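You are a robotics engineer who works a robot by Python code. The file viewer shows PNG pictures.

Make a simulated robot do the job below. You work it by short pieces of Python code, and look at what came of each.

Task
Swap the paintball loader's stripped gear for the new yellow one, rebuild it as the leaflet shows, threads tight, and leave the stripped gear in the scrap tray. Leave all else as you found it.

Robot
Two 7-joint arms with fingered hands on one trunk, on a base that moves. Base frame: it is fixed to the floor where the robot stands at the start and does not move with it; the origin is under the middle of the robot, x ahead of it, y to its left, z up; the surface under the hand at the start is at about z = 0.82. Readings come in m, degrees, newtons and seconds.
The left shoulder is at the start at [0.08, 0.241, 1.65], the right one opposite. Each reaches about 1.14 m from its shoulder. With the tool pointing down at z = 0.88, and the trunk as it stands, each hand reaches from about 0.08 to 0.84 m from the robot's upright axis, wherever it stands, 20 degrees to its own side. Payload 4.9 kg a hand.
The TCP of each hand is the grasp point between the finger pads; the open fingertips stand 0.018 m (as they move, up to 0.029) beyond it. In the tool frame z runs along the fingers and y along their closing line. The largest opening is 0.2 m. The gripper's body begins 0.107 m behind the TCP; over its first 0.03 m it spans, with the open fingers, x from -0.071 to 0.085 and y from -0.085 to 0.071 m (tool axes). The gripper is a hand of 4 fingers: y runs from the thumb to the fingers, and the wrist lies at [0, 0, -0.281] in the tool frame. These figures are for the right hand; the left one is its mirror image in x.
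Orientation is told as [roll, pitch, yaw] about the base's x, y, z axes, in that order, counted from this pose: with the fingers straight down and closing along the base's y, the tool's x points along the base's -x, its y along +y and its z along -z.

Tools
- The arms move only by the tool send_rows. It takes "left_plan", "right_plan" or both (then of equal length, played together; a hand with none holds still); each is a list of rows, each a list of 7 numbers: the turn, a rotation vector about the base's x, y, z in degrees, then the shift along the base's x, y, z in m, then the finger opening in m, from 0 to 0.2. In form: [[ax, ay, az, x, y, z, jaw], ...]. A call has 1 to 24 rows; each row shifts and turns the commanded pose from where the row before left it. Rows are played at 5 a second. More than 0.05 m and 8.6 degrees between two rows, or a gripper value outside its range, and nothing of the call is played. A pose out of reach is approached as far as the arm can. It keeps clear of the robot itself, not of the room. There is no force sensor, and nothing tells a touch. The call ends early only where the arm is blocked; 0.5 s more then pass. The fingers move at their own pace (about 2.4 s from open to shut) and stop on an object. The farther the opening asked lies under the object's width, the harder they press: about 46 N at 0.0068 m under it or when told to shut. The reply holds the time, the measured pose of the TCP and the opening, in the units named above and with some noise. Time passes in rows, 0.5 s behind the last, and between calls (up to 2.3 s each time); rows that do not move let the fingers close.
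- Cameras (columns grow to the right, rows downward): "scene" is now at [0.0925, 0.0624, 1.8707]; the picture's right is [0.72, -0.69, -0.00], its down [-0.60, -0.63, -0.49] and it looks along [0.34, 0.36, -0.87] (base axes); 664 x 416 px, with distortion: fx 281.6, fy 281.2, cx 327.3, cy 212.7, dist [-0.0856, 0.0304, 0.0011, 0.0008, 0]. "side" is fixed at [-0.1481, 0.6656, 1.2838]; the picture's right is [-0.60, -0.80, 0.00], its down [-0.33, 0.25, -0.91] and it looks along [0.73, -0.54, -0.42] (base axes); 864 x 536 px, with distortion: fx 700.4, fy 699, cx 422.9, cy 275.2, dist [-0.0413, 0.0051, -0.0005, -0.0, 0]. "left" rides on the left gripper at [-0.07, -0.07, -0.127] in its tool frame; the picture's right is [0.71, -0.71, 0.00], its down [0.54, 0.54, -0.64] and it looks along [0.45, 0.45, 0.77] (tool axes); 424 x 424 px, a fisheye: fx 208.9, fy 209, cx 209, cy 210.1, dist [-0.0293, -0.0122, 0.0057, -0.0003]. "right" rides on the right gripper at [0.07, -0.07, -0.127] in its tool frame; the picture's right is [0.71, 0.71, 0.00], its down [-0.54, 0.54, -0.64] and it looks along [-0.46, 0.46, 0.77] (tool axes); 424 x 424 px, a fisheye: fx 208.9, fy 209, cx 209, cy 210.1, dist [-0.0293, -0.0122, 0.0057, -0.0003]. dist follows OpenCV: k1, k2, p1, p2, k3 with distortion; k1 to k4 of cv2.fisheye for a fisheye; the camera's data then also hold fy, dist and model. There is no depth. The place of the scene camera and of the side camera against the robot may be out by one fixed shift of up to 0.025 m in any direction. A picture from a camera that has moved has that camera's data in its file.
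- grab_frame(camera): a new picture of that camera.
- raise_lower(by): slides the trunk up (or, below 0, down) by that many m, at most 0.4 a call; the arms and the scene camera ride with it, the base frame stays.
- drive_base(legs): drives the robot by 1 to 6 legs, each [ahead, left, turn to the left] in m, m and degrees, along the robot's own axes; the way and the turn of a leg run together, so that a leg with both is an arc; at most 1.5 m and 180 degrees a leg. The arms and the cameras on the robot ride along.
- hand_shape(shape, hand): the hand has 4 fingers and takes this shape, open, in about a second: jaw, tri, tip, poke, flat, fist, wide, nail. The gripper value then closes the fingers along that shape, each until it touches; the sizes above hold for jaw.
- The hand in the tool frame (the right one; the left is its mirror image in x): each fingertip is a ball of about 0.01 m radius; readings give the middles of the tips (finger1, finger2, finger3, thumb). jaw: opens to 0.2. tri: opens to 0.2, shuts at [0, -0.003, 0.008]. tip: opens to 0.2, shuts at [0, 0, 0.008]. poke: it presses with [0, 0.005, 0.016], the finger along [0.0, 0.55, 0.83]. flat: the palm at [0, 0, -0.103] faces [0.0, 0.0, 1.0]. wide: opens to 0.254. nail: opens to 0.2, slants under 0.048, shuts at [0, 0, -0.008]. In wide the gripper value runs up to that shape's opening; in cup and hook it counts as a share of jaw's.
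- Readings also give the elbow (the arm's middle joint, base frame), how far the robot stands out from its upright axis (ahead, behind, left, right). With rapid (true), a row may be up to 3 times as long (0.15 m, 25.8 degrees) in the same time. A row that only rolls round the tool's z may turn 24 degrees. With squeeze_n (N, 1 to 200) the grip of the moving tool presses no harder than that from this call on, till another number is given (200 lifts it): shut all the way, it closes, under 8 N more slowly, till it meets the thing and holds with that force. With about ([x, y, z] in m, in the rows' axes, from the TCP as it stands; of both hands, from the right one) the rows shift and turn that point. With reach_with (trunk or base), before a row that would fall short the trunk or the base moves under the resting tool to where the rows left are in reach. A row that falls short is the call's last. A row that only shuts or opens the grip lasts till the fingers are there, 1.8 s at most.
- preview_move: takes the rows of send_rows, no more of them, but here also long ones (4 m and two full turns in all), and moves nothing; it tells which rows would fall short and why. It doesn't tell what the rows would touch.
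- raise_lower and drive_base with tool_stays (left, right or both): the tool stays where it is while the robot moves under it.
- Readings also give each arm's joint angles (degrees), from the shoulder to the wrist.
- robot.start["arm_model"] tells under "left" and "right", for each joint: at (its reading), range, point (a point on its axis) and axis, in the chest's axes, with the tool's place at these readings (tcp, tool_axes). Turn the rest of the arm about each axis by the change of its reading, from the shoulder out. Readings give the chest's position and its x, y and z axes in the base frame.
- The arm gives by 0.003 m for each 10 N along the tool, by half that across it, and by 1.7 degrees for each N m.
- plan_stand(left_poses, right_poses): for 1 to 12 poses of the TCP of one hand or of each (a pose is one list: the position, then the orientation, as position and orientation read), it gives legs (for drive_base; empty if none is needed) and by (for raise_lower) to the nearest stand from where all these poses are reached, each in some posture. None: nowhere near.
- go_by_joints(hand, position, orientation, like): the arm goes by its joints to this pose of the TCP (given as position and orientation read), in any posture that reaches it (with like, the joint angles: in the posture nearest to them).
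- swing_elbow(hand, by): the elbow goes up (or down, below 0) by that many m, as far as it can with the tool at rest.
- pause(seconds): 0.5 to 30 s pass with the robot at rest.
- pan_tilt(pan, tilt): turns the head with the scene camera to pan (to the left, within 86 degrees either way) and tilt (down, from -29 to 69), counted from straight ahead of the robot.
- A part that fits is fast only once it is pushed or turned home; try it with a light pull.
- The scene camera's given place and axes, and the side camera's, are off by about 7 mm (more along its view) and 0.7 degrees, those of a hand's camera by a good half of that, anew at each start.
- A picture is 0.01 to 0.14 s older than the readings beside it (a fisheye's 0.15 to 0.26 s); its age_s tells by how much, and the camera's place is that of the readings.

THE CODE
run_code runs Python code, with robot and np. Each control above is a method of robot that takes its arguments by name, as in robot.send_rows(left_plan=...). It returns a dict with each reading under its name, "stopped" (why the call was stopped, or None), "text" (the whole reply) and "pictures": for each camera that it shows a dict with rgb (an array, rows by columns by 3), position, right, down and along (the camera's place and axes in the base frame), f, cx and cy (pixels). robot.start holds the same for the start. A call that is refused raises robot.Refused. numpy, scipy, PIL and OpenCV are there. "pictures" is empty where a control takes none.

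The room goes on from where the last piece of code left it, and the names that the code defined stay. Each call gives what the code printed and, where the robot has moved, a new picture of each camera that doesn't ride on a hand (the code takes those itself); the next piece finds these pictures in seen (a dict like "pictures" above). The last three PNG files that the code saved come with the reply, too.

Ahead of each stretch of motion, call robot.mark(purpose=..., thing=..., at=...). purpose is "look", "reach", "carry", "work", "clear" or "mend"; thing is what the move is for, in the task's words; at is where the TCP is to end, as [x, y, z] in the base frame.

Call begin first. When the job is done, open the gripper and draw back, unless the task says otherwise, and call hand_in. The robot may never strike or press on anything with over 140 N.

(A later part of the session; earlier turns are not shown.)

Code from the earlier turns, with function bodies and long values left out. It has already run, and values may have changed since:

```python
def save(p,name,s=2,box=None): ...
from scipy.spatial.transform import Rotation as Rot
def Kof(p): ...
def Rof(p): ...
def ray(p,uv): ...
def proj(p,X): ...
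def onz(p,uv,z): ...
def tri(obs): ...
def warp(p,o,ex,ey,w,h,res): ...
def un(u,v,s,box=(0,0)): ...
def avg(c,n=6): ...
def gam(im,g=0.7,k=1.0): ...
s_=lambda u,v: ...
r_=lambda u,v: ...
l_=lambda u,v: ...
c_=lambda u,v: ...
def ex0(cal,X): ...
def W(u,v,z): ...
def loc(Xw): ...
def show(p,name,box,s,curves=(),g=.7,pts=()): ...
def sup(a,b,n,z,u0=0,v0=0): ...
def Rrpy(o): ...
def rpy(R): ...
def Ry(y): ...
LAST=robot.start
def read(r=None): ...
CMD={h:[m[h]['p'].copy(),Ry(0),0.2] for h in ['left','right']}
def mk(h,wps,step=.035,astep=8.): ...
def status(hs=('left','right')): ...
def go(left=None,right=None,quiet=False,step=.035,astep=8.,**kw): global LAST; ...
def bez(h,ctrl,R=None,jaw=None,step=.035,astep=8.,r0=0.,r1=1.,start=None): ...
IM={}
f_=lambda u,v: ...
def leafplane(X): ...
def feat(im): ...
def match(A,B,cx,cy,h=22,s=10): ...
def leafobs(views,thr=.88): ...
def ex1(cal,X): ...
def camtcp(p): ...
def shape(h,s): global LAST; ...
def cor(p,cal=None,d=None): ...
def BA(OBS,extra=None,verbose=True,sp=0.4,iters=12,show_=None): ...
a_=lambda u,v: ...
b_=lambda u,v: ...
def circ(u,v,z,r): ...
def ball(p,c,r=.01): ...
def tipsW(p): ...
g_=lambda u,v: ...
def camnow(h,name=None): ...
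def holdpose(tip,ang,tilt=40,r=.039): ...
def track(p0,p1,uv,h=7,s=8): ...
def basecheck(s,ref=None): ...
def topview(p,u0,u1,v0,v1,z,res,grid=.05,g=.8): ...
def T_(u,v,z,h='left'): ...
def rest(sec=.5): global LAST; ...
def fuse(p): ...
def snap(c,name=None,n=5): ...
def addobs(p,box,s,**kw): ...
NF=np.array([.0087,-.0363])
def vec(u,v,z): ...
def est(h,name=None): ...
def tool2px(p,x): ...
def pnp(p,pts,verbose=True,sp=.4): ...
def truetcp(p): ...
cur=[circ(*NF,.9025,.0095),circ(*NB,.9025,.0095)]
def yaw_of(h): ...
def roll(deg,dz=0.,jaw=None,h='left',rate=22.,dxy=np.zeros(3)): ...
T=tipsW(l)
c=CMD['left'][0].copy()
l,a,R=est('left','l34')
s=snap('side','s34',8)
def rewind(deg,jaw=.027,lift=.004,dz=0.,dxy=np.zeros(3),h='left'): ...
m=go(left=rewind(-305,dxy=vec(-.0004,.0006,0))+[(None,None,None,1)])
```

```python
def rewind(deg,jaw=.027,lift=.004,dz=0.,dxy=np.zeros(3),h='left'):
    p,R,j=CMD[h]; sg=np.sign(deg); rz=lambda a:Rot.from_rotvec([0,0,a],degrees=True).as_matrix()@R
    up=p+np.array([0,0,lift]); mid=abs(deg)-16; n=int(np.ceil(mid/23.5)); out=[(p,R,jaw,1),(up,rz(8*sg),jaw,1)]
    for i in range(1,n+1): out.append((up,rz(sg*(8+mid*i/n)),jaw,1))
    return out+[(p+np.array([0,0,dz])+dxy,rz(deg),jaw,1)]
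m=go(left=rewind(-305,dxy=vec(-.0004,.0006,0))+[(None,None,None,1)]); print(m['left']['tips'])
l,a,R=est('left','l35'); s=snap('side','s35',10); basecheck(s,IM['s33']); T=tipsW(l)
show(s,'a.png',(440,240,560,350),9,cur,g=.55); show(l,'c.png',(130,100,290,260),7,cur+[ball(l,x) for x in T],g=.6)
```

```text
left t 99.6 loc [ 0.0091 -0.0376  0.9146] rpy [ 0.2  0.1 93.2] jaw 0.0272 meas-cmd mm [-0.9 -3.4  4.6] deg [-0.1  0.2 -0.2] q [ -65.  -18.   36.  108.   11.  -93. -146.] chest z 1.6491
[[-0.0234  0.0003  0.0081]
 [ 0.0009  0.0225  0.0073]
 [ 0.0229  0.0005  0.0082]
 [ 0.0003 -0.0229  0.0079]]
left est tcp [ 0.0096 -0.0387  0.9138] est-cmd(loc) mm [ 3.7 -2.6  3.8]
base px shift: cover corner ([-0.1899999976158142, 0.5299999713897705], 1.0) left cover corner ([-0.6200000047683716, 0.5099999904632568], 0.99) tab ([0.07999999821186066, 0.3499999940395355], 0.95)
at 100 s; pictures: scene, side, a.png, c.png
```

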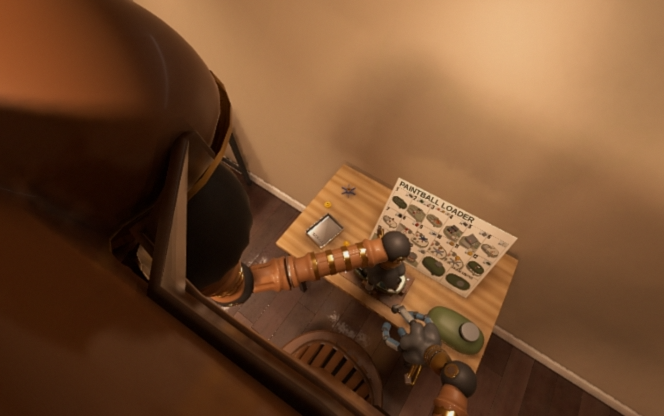

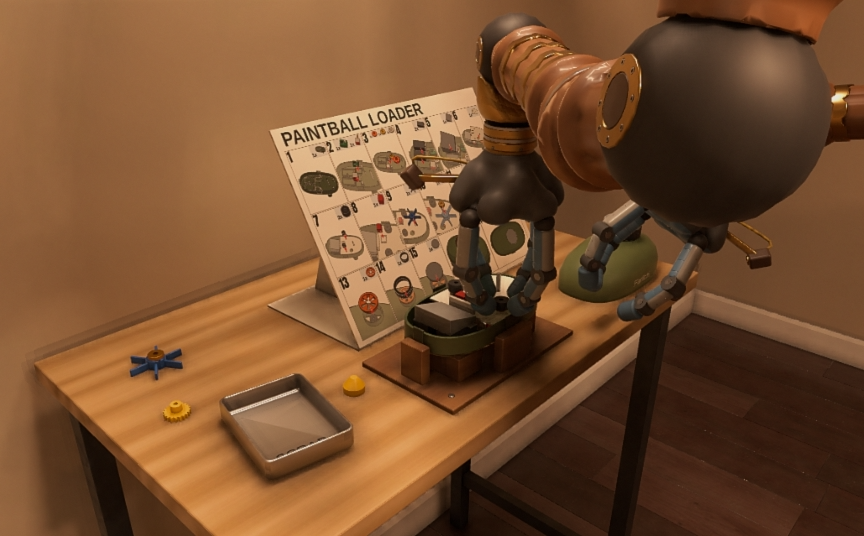

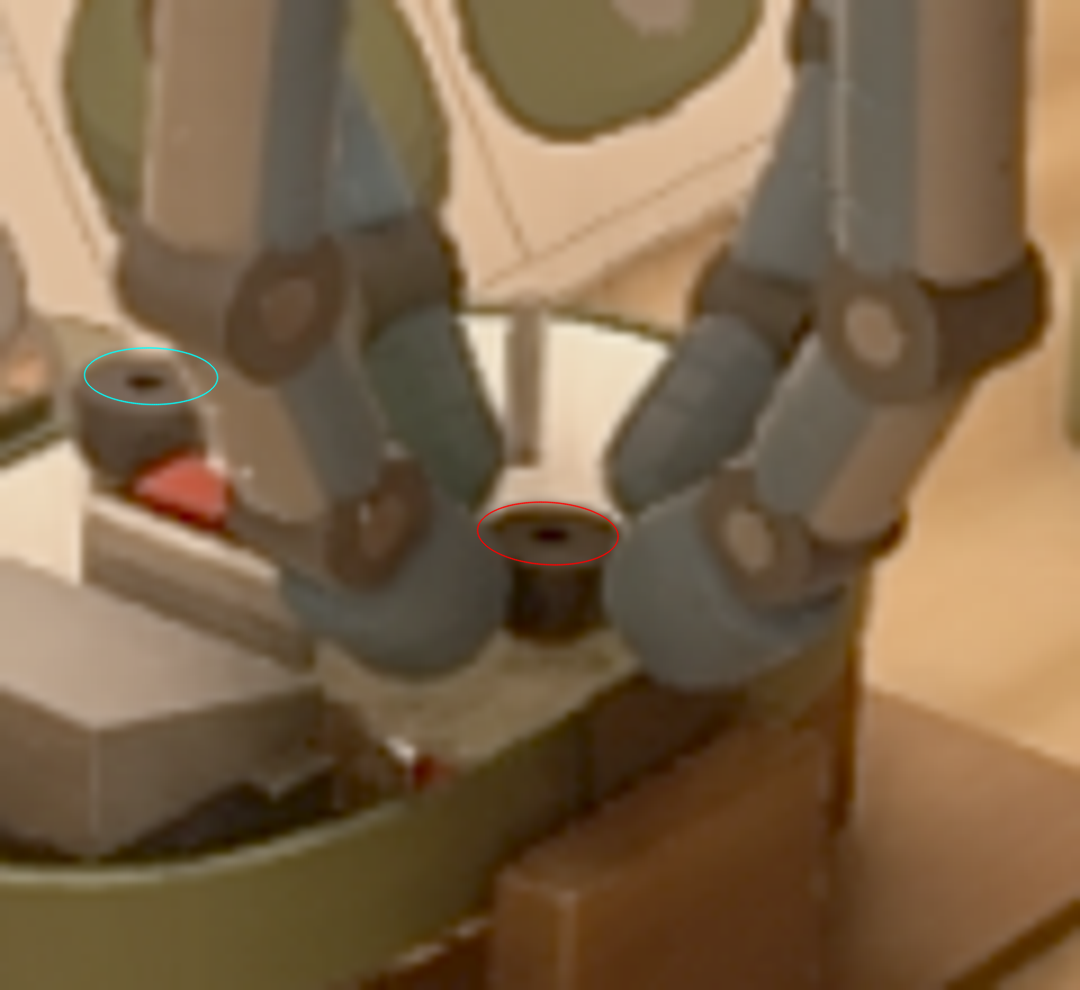

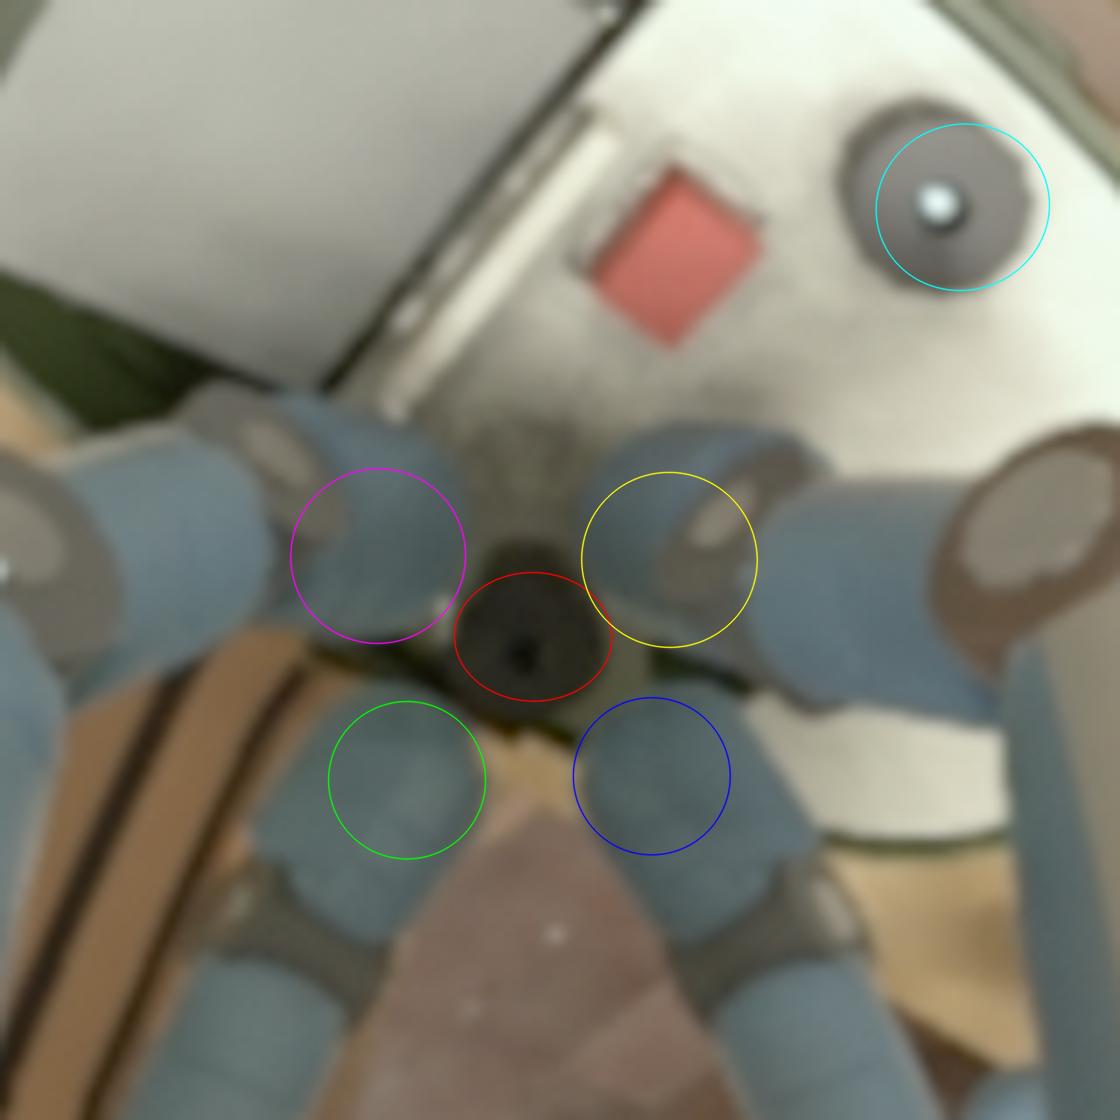

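```python
def hole(s,c,r=4):
    im=s['rgb'].astype(np.float32).sum(2); c=np.array(c,float)
    for i in range(3):
        x0,y0=int(round(c[0])),int(round(c[1])); w=im[y0-2:y0+3,x0-r:x0+r+1]; ww=np.clip(np.median(w)-w-8,0,None); yy,xx=np.mgrid[y0-2:y0+3,x0-r:x0+r+1]; c=np.array([(ww*xx).sum(),(ww*yy).sum()])/ww.sum()
    return c
for k in ['s9','s28','s32','s35']: print(k,hole(IM[k],(500.5,299)),hole(IM[k],(456,281.5)))
c=CMD['left'][0].copy()
m=go(left=[(c+vec(-.0003,.0003,-.0018),None,.024,1),(None,None,.008,1)]); print(m['left']['tips'])
m=go(left=roll(305,dz=.001)); print(m['left']['tips']); l,a,R=est('left','l36'); s=snap('side','s36',8); basecheck(s,IM['s35'])
show(s,'a.png',(440,240,560,350),7,cur,g=.55); show(l,'c.png',(130,100,290,260),5,cur,g=.6)
```

```text
s9 [500.2941 298.8663] [456.1708 281.3644]
s28 [500.2963 298.873 ] [456.1667 281.544 ]
s32 [501.4225 299.    ] [456.4315 281.6046]
s35 [500.4407 298.8305] [455.6284 281.9968]
left t 100.6 loc [ 0.0069 -0.0361  0.9088] rpy [ 0.   0.1 93.5] jaw 0.0267 meas-cmd mm [-0.1 -1.3  0.6] deg [-0.1 -0.   0.1] q [ -65.  -18.   36.  108.   11.  -92. -146.] chest z 1.6506
[[-0.0146 -0.0003  0.0035]
 [ 0.0004  0.016   0.0053]
 [ 0.0174 -0.0012  0.0055]
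 [ 0.0008 -0.017   0.0048]]
left t 103.8 loc [ 0.0063 -0.0387  0.9164] rpy [ 0.  0. 39.] jaw 0.0260 meas-cmd mm [-2.8 -1.2  7.2] deg [-0.   0.   0.6] q [-12. -14.  -3. 108.  -1. -94. 144.] chest z 1.6505
[[-0.0113 -0.0008  0.0028]
 [ 0.0003  0.0112  0.0022]
 [ 0.0133 -0.0005  0.003 ]
 [ 0.     -0.0113  0.0018]]
left est tcp [ 0.0067 -0.0394  0.9152] est-cmd(loc) mm [ 1.1 -3.6  6. ]
base px shift: cover corner ([-0.12999999523162842, -0.27000001072883606], 0.99) left cover corner ([0.33000001311302185, -0.1899999976158142], 0.99) tab ([0.20000000298023224, -0.20000000298023224], 0.85)
at 104 s; pictures: scene, side, a.png, c.png
```

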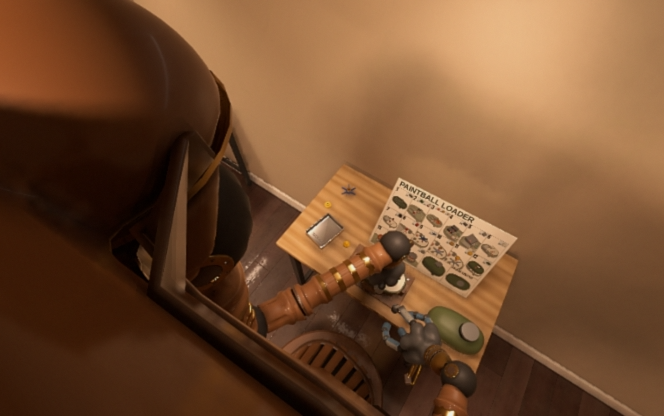

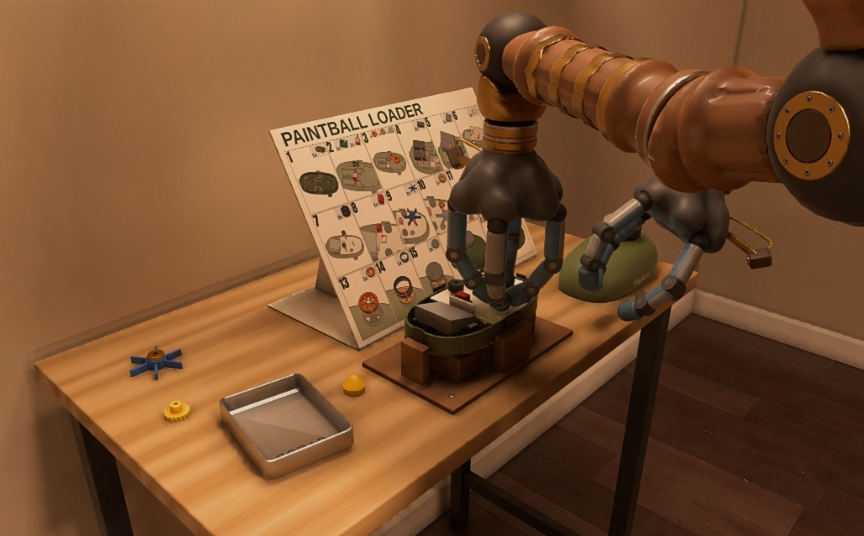

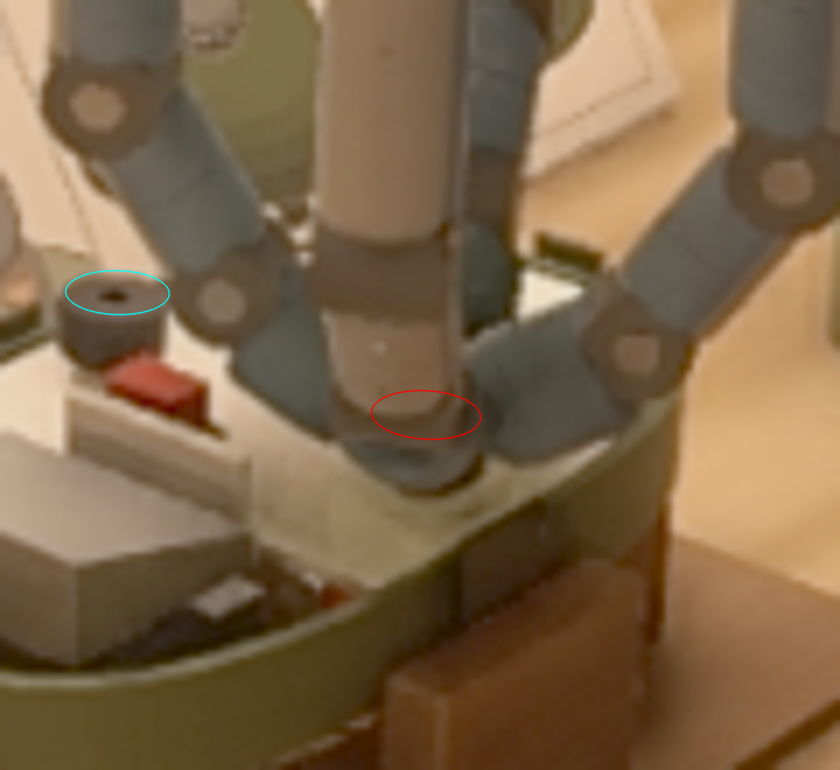

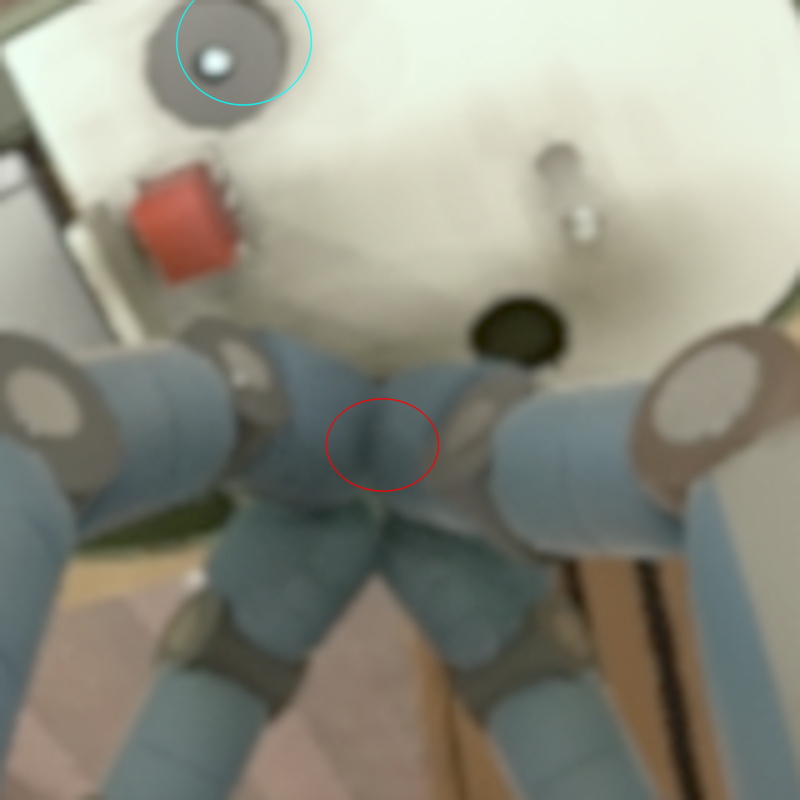

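```python
robot.mark(purpose='mend',thing='front thumb nut: grip it anew',at=CMD['left'][0].tolist())
c=CMD['left'][0].copy()
m=go(left=[(c+[0,0,.004],None,.034,1)],quiet=True)
m=go(left=rewind(-305,jaw=.034,lift=.002,dz=-.003)[1:]+[(None,None,None,1)]); print(m['left']['tips'])
l,a,R=est('left','l37'); s=snap('side','s37',10); basecheck(s,IM['s35']); T=tipsW(l)
print(hole(s,(500.5,299)),hole(s,(456,281.5)))
def ring(s,ref): return track(ref,s,(509,143),14,12)
for k in ['s29','s30','s32','s33','s34','s35','s36','s37']: print(k,ring(IM[k],IM['s33']),loc(IM['l'+k[1:]]['rd']['p']),loc(IM['l'+k[1:]]['raw'][0]),loc(IM['l'+k[1:]]['cmd'][0]))
show(s,'a.png',(440,240,560,350),9,cur,g=.55); show(l,'c.png',(130,100,290,260),7,cur+[ball(l,x) for x in T],g=.6)
```

```text
left t 108.0 loc [ 0.0078 -0.0367  0.9114] rpy [ 0.1  0.2 93.3] jaw 0.0338 meas-cmd mm [-0.5 -2.3  1.2] deg [-0.2  0.1 -0.1] q [ -66.  -19.   37.  108.   11.  -92. -145.] chest z 1.6501
[[-0.0267 -0.0002  0.0082]
 [-0.0002  0.0266  0.0077]
 [ 0.0266  0.0003  0.0075]
 [-0.0003 -0.0269  0.0074]]
left est tcp [ 0.0086 -0.0379  0.9112] est-cmd(loc) mm [ 3.  -2.1  1. ]
base px shift: cover corner ([-0.28999999165534973, -0.6899999976158142], 1.0) left cover corner ([0.03999999910593033, -0.4699999988079071], 0.99) tab ([-0.4300000071525574, -0.5799999833106995], 0.88)
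[500.724  297.7537] [456.217  280.7559]
s29 ([-0.9900000095367432, -6.860000133514404], 0.95) [ 0.0091 -0.0348  0.9162] [ 0.01   -0.0369  0.9154] [ 0.0063 -0.0341  0.9138]
s30 ([2.0899999141693115, -9.489999771118164], 0.93) [ 0.0087 -0.0365  0.9193] [ 0.0096 -0.0379  0.9193] [ 0.0063 -0.0346  0.9138]
s32 ([1.1200000047683716, -7.320000171661377], 0.9) [ 0.0081 -0.0353  0.9187] [ 0.01   -0.0344  0.917 ] [ 0.0063 -0.0346  0.9158]
s33 ([0.0, -0.0], 1.0) [ 0.0079 -0.038   0.9097] [ 0.01   -0.0362  0.9091] [ 0.0063 -0.0367  0.909 ]
s34 ([2.2699999809265137, -0.44999998807907104], 0.93) [ 0.0078 -0.0375  0.911 ] [ 0.0089 -0.0385  0.9093] [ 0.0063 -0.0367  0.91  ]
s35 ([1.2300000190734863, -3.0899999141693115], 0.92) [ 0.0091 -0.0376  0.9146] [ 0.0101 -0.0399  0.9131] [ 0.0059 -0.0361  0.91  ]
s36 ([-0.18000000715255737, -4.170000076293945], 0.94) [ 0.0063 -0.0387  0.9164] [ 0.007  -0.0401  0.9141] [ 0.0056 -0.0358  0.9092]
s37 ([-1.4800000190734863, -1.5700000524520874], 0.92) [ 0.0078 -0.0367  0.9114] [ 0.0094 -0.039   0.911 ] [ 0.0056 -0.0358  0.9102]
at 108 s; pictures: scene, side, a.png, c.png
```

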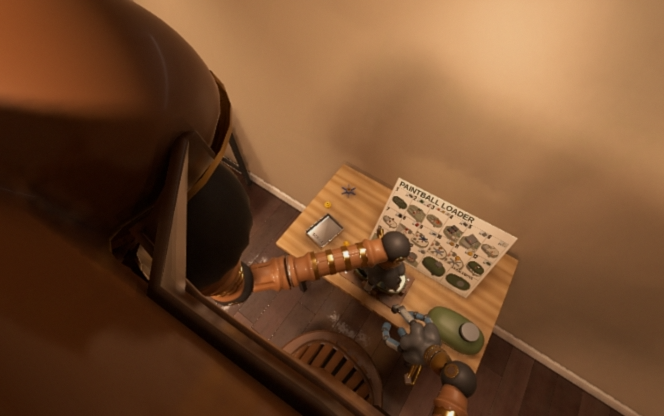

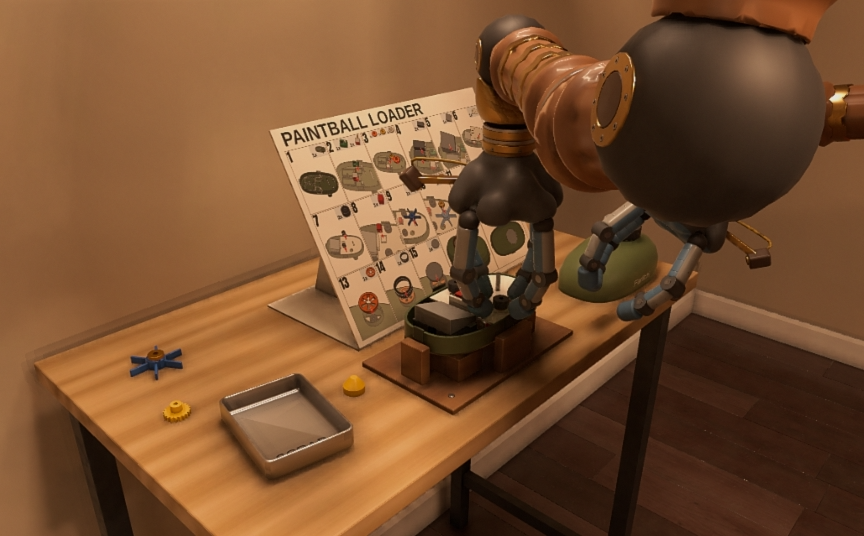

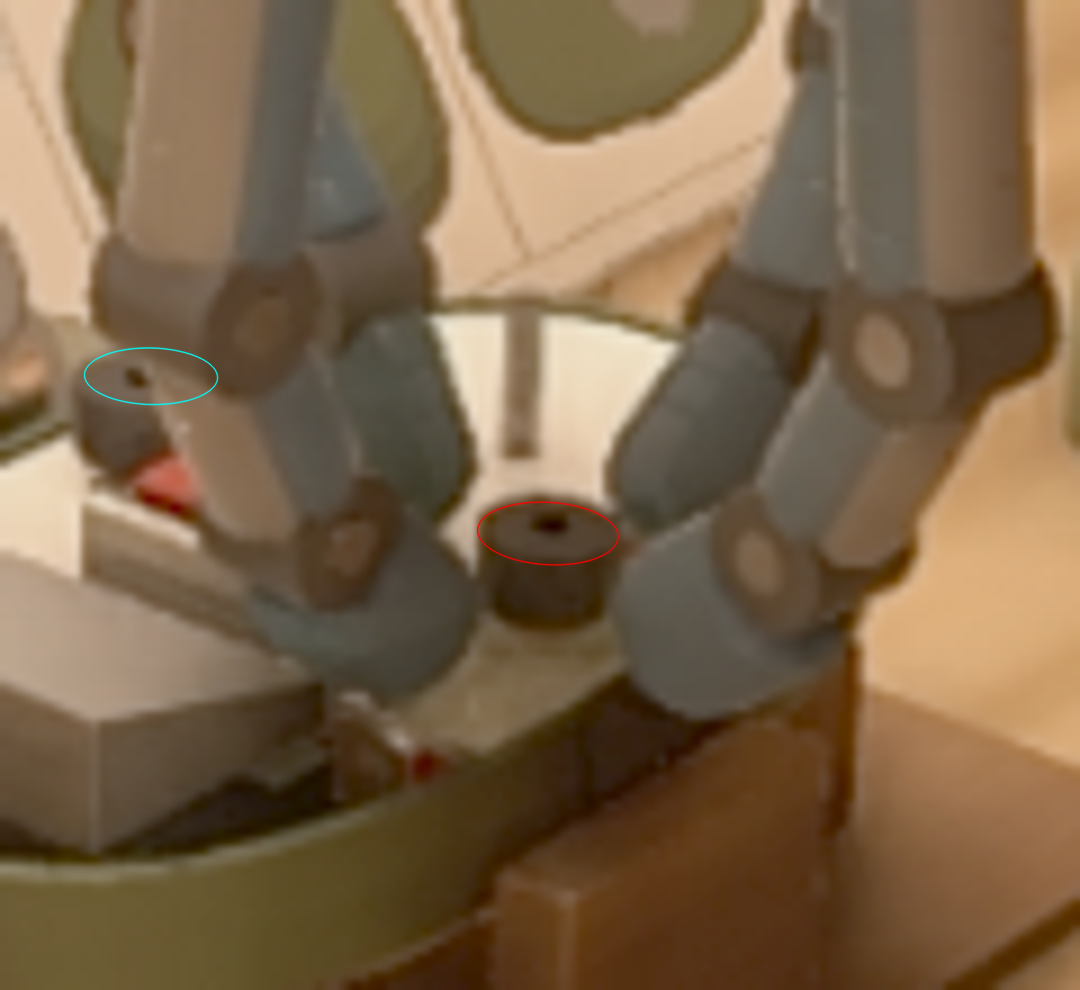

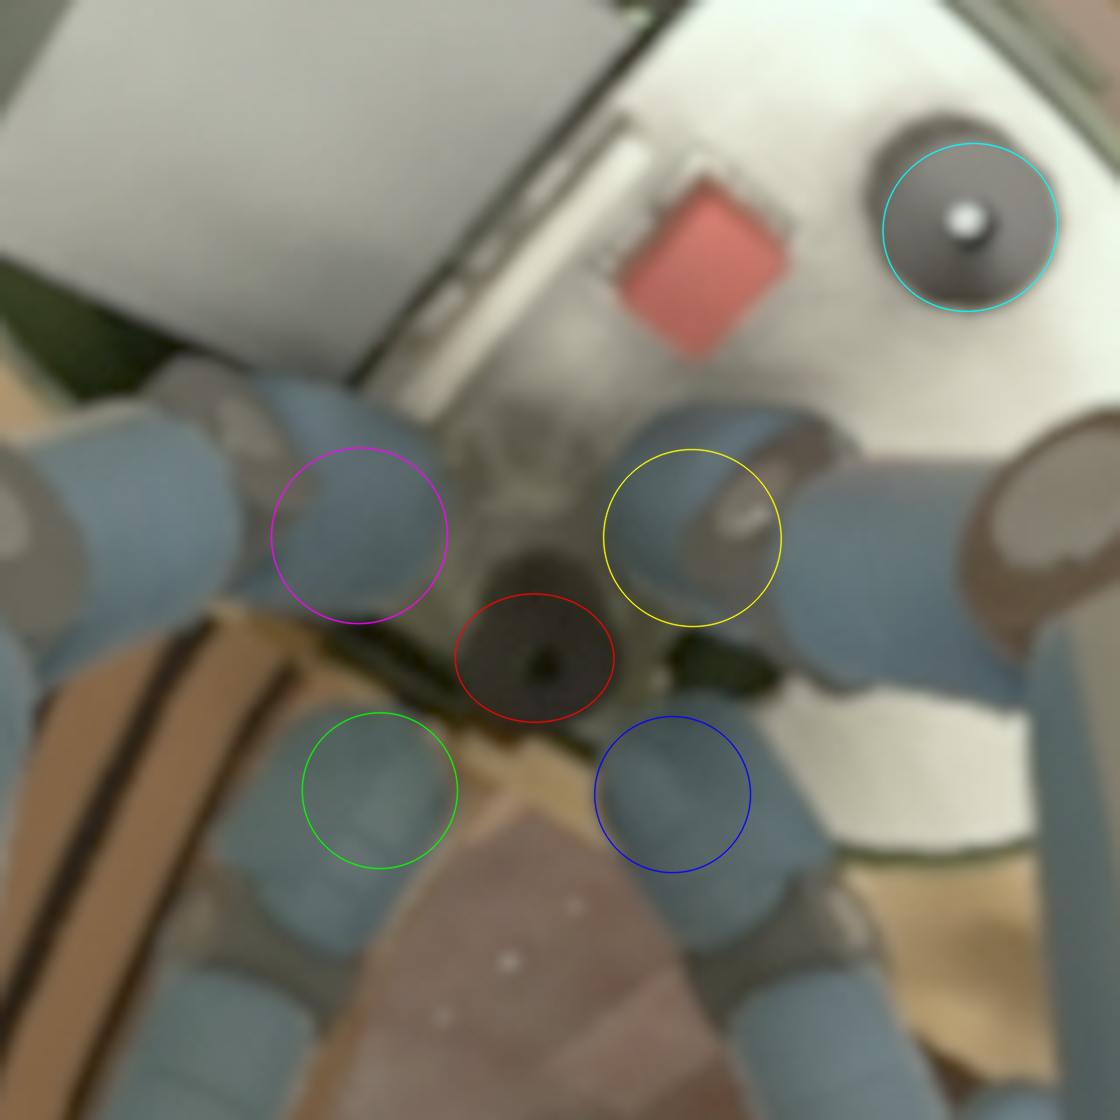

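```python
robot.mark(purpose='work',thing='front thumb nut: unscrew it',at=CMD['left'][0].tolist())
c=CMD['left'][0].copy()
m=go(left=[(c+vec(.0014,.0012,.0003),None,None,1),(None,None,.008,1)]); print(m['left']['tips'])
ok=m['left']['jaw']<.021 and m['left']['tips'][:,2].min()>.0052
if ok:
    m=go(left=roll(305,dz=.0012)); print(m['left']['tips'])
l,a,R=est('left','l38'); s=snap('side','s38',8); basecheck(s,IM['s37'])
show(s,'a.png',(440,240,560,350),7,cur,g=.55); show(l,'c.png',(130,100,290,260),5,cur,g=.6)
```

```text
left t 109.3 loc [ 0.0092 -0.0373  0.9151] rpy [ 0.1  0.2 93.7] jaw 0.0234 meas-cmd mm [-2.3 -2.7  4.6] deg [-0.2  0.1  0.3] q [ -66.  -18.   37.  108.   11.  -93. -145.] chest z 1.649
[[-0.0128  0.001   0.0046]
 [-0.0007  0.0128  0.0038]
 [ 0.0128  0.0002  0.004 ]
 [ 0.     -0.0105  0.0018]]
left est tcp [ 0.0101 -0.0376  0.9147] est-cmd(loc) mm [ 3.1 -3.   4.2]
base px shift: cover corner ([1.100000023841858, 0.20999999344348907], 0.99) left cover corner ([0.4300000071525574, 0.15000000596046448], 0.99) tab ([0.36000001430511475, 0.2199999988079071], 0.87)
at 109 s; pictures: scene, side, a.png, c.png
```

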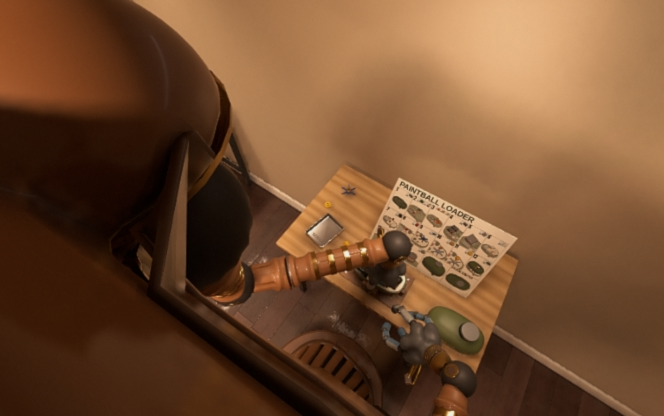

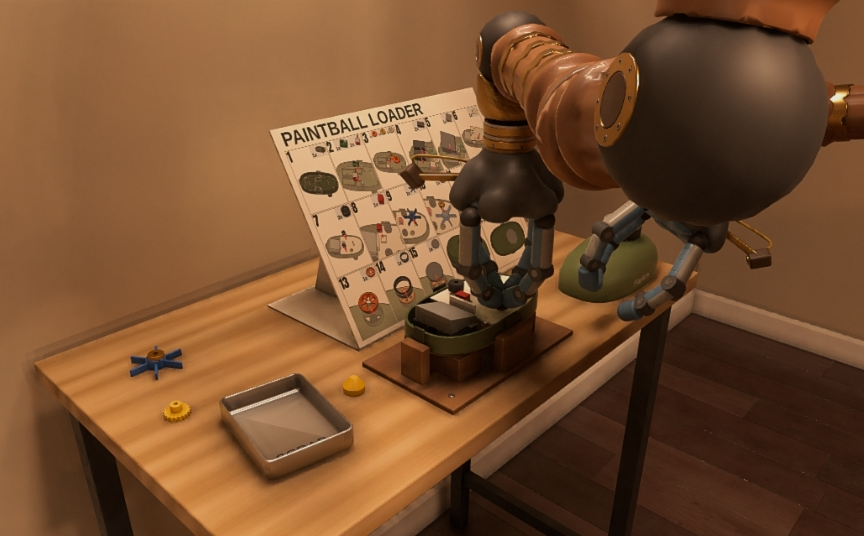

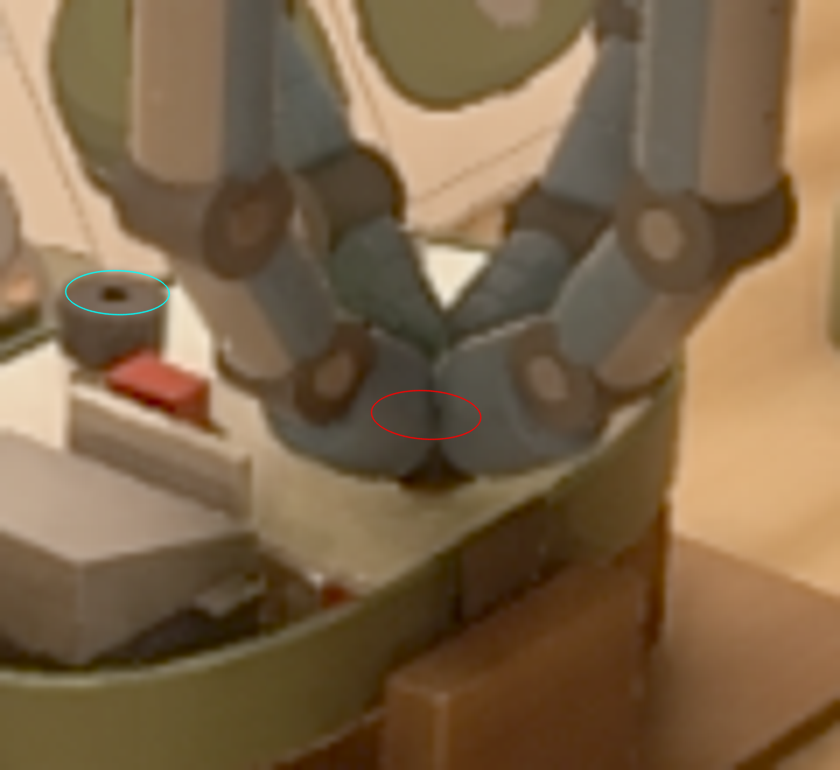

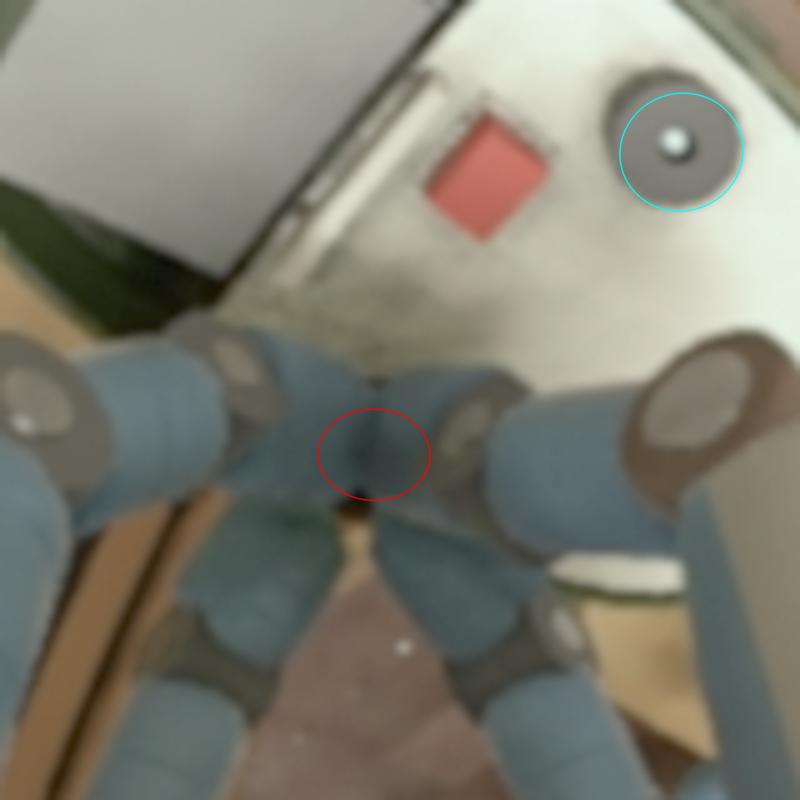

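```python
import inspect
s=snap('side','s60',n=5); p=snap('left','l60',n=4); r=snap('right','r60',n=4)
m=status()
print(m['left']['tips'])
show(s,'a.png',(380,200,600,380),4)
show(p,'b.png',(110,100,310,300),4)
show(r,'c.png',(0,0,424,424),2)
```

```text
left t 109.3 loc [ 0.0092 -0.0373  0.9151] rpy [ 0.1  0.2 93.7] jaw 0.0234 meas-cmd mm [-2.3 -2.7  4.6] deg [-0.2  0.1  0.3] q [ -66.  -18.   37.  108.   11.  -93. -145.] chest z 1.649
right t 109.3 loc [ 0.142  -0.1167  0.8946] rpy [ 40.    0.  -19.6] jaw 0.0592 meas-cmd mm [-2.1 -0.2  0.5] deg [-0.  0. -0.] q [-11. -27.  -3. 105.  37. -60. -70.] chest z 1.649
[[-0.0128  0.001   0.0046]
 [-0.0007  0.0128  0.0038]
 [ 0.0128  0.0002  0.004 ]
 [ 0.     -0.0105  0.0018]]
at 109 s; pictures: a.png, b.png, c.png
```

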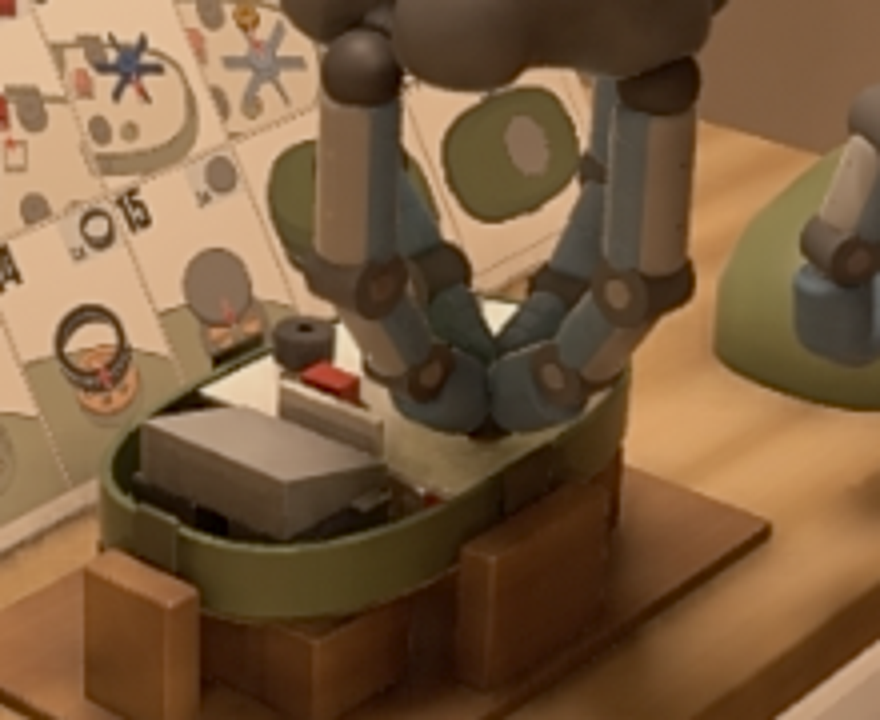

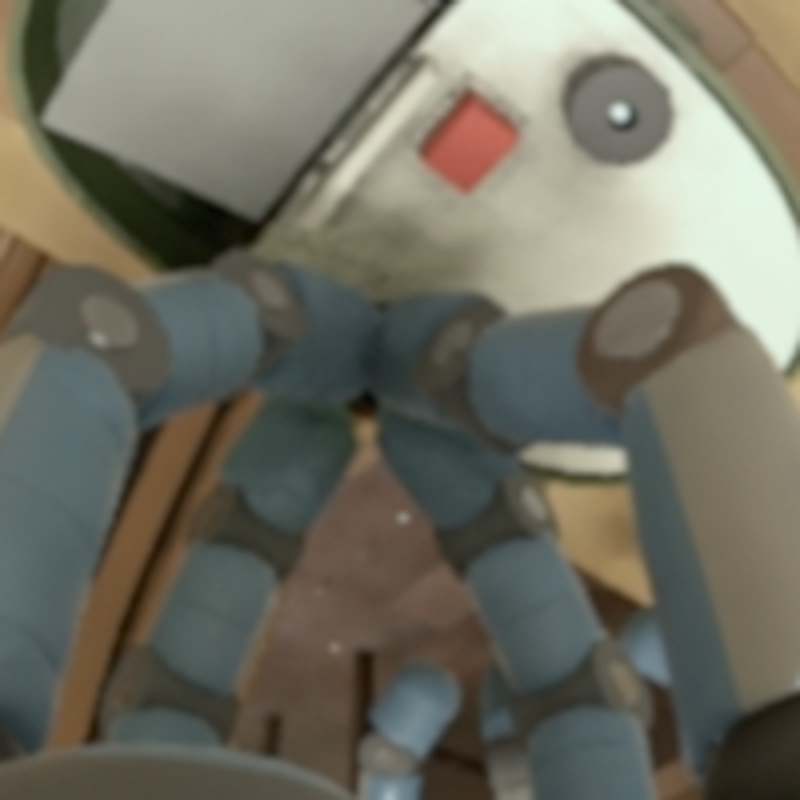

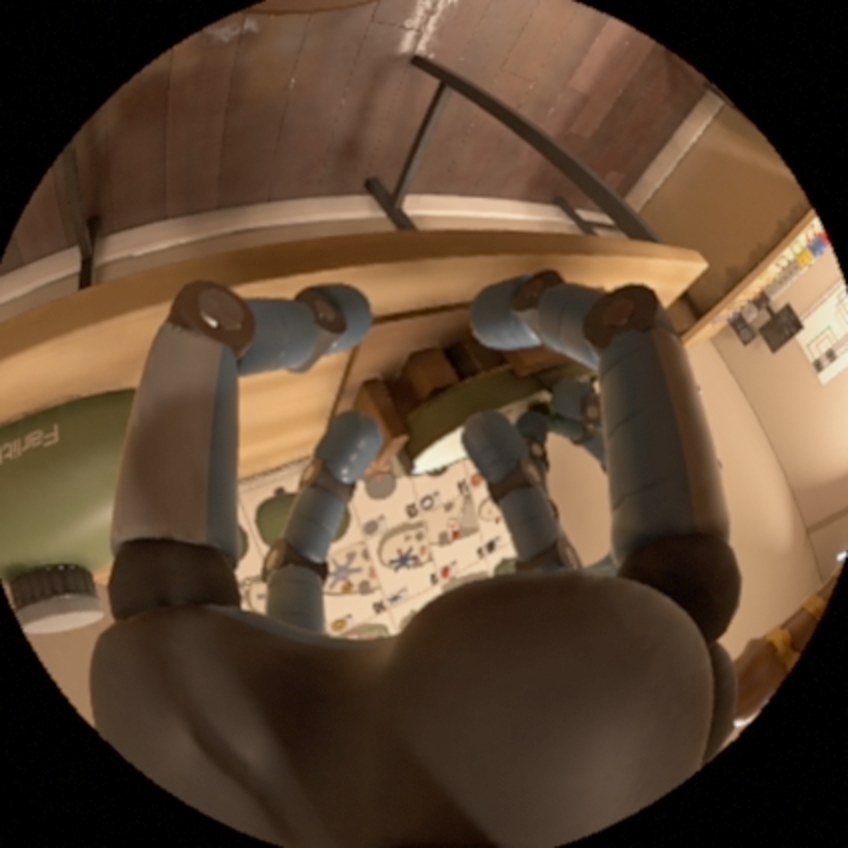

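```python
robot.mark(purpose='mend',thing='front thumb nut',at=list(W(NF[0],NF[1],0.908)))
p,R,j=CMD['left']
go(left=[(p,R,0.030,1),(p+np.array([0,0,-0.002]),R,0.030,1),(p+np.array([0,0,-0.0042]),R,0.030,1),(None,None,0.030,1)])
s=snap('side','s61',n=5); pl=snap('left','l61',n=4)
print(read()['left']['tips'])
print(hole(s,(500.3,298)))
show(s,'a.png',(430,230,570,350),6)
show(pl,'b.png',(130,120,280,270),6,curves=[circ(NF[0],NF[1],0.9037,0.0095)])
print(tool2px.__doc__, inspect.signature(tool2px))
```

```text
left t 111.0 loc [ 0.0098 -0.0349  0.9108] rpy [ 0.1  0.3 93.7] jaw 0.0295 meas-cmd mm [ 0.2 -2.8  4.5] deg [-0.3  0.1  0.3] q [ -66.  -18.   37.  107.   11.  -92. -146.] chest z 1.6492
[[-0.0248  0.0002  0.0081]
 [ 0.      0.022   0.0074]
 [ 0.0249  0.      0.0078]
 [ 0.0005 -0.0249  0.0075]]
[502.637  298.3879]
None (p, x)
at 111 s; pictures: scene, side, a.png, b.png
```

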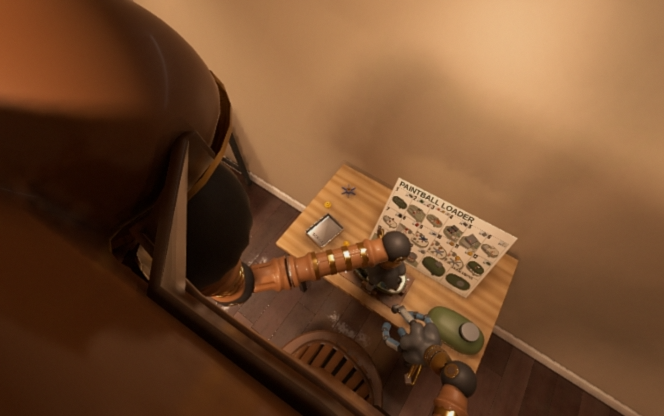

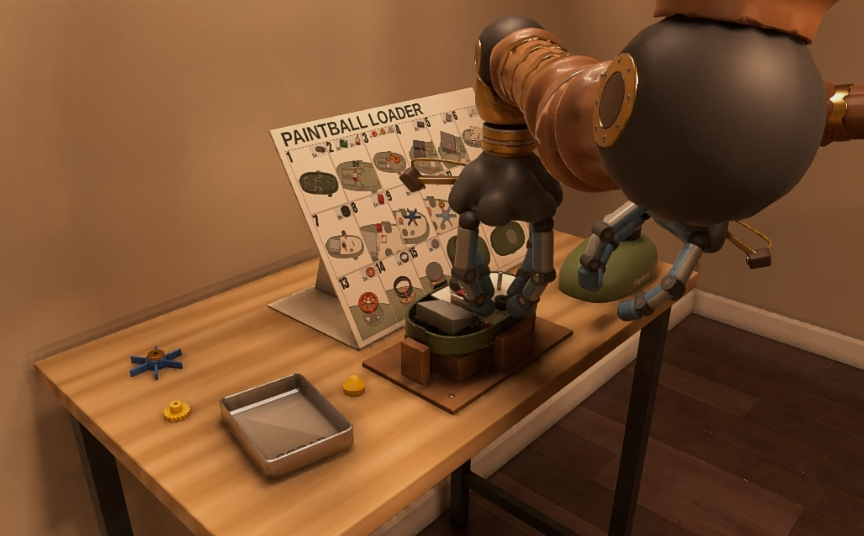

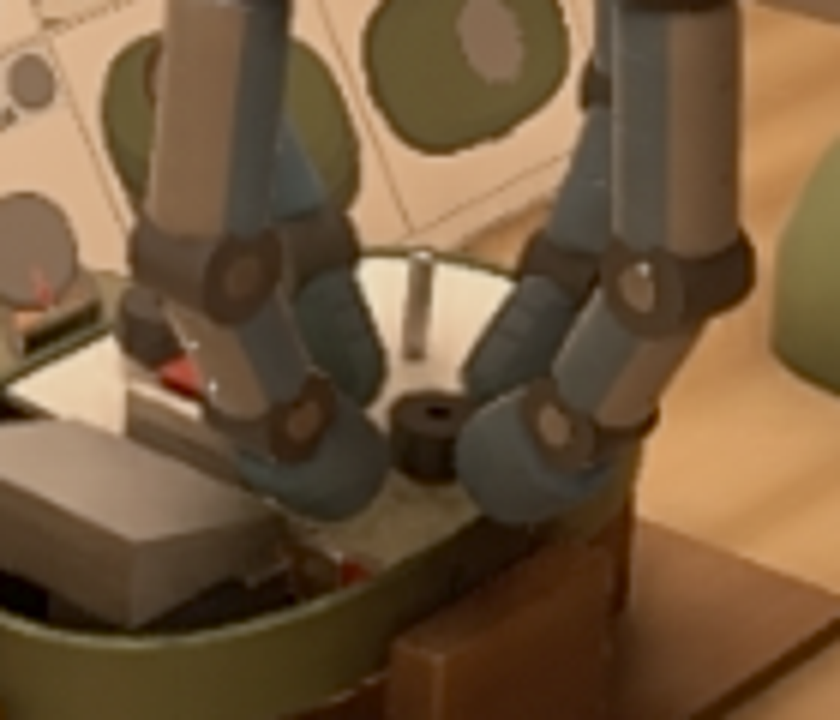

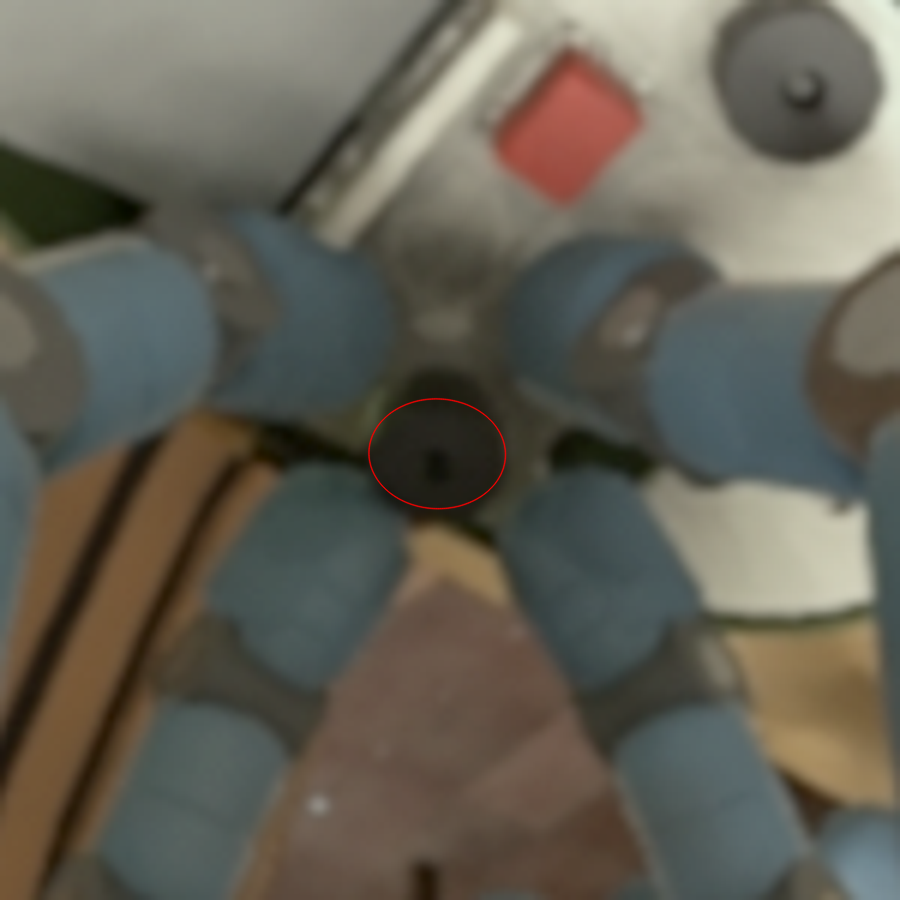

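```python
basecheck(s,IM['s28']); basecheck(IM['s60'],IM['s28'])
print(hole(s,(456.2,281.5)), hole(IM['s60'],(456.2,281.5)))
print(sorted(IM.keys()))
```

```text
base px shift: cover corner ([3.700000047683716, 0.4300000071525574], 0.99) left cover corner ([1.2100000381469727, -1.2899999618530273], 0.93) tab ([2.2699999809265137, 0.47999998927116394], 0.79)
base px shift: cover corner ([2.299999952316284, 0.5799999833106995], 0.99) left cover corner ([0.6899999976158142, 0.8799999952316284], 0.97) tab ([1.340000033378601, 0.3499999940395355], 0.95)
[455.549  285.8039] [455.7269 281.553 ]
['c1', 'l10', 'l11', 'l12', 'l13', 'l14', 'l16', 'l17', 'l18', 'l19', 'l20', 'l21', 'l22', 'l23', 'l24', 'l25', 'l26', 'l27', 'l28', 'l29', 'l29b', 'l30', 'l31', 'l32', 'l33', 'l34', 'l35', 'l36', 'l37', 'l38', 'l4', 'l5', 'l6', 'l60', 'l61', 'l7', 'l8', 'l9', 'r1', 'r13', 'r14', 'r15', 'r16', 'r17', 'r2', 'r20', 'r21', 'r24', 'r4', 'r5', 'r6', 'r60', 'r7', 'r8', 'r9', 's1', 's10', 's11', 's12', 's13', 's14', 's15', 's16', 's17', 's18', 's19', 's2', 's20', 's21', 's22', 's23', 's24', 's25', 's26', 's27', 's28', 's29', 's3', 's30', 's31', 's32', 's33', 's34', 's35', 's36', 's37', 's38', 's4', 's60', 's61', 's8', 's9']
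at 111 s; pictures: none, as the robot has not moved
```

```python
robot.mark(purpose='reach',thing='front thumb nut',at=list(W(NF[0],NF[1],0.911)))
p,R,j=CMD['left']
go(left=[(p+np.array([0,0,0.0016]),R,0.022,1),(None,None,0.008,1),(None,None,0.008,2)],squeeze_n=12)
s=snap('side','s62',n=5); pl=snap('left','l62',n=4)
print(read()['left']['tips'])
basecheck(s,IM['s28'])
show(s,'a.png',(400,230,570,370),6)
show(pl,'b.png',(130,120,280,270),6,curves=[circ(NF[0],NF[1],0.9037,0.0095)])
```

```text
left t 112.7 loc [ 0.0088 -0.0363  0.9098] rpy [ 0.   0.2 93.7] jaw 0.0250 meas-cmd mm [-1.4 -2.1  1.9] deg [-0.2 -0.   0.3] q [ -66.  -19.   37.  108.   11.  -92. -145.] chest z 1.6492
[[-0.0176 -0.0008  0.0044]
 [ 0.0003  0.017   0.0057]
 [ 0.0171  0.0001  0.0061]
 [ 0.0005 -0.0176  0.0057]]
base px shift: cover corner ([1.3300000429153442, 0.5199999809265137], 0.99) left cover corner ([0.18000000715255737, 0.8100000023841858], 0.98) tab ([0.6600000262260437, 0.33000001311302185], 0.95)
at 113 s; pictures: scene, side, a.png, b.png
```

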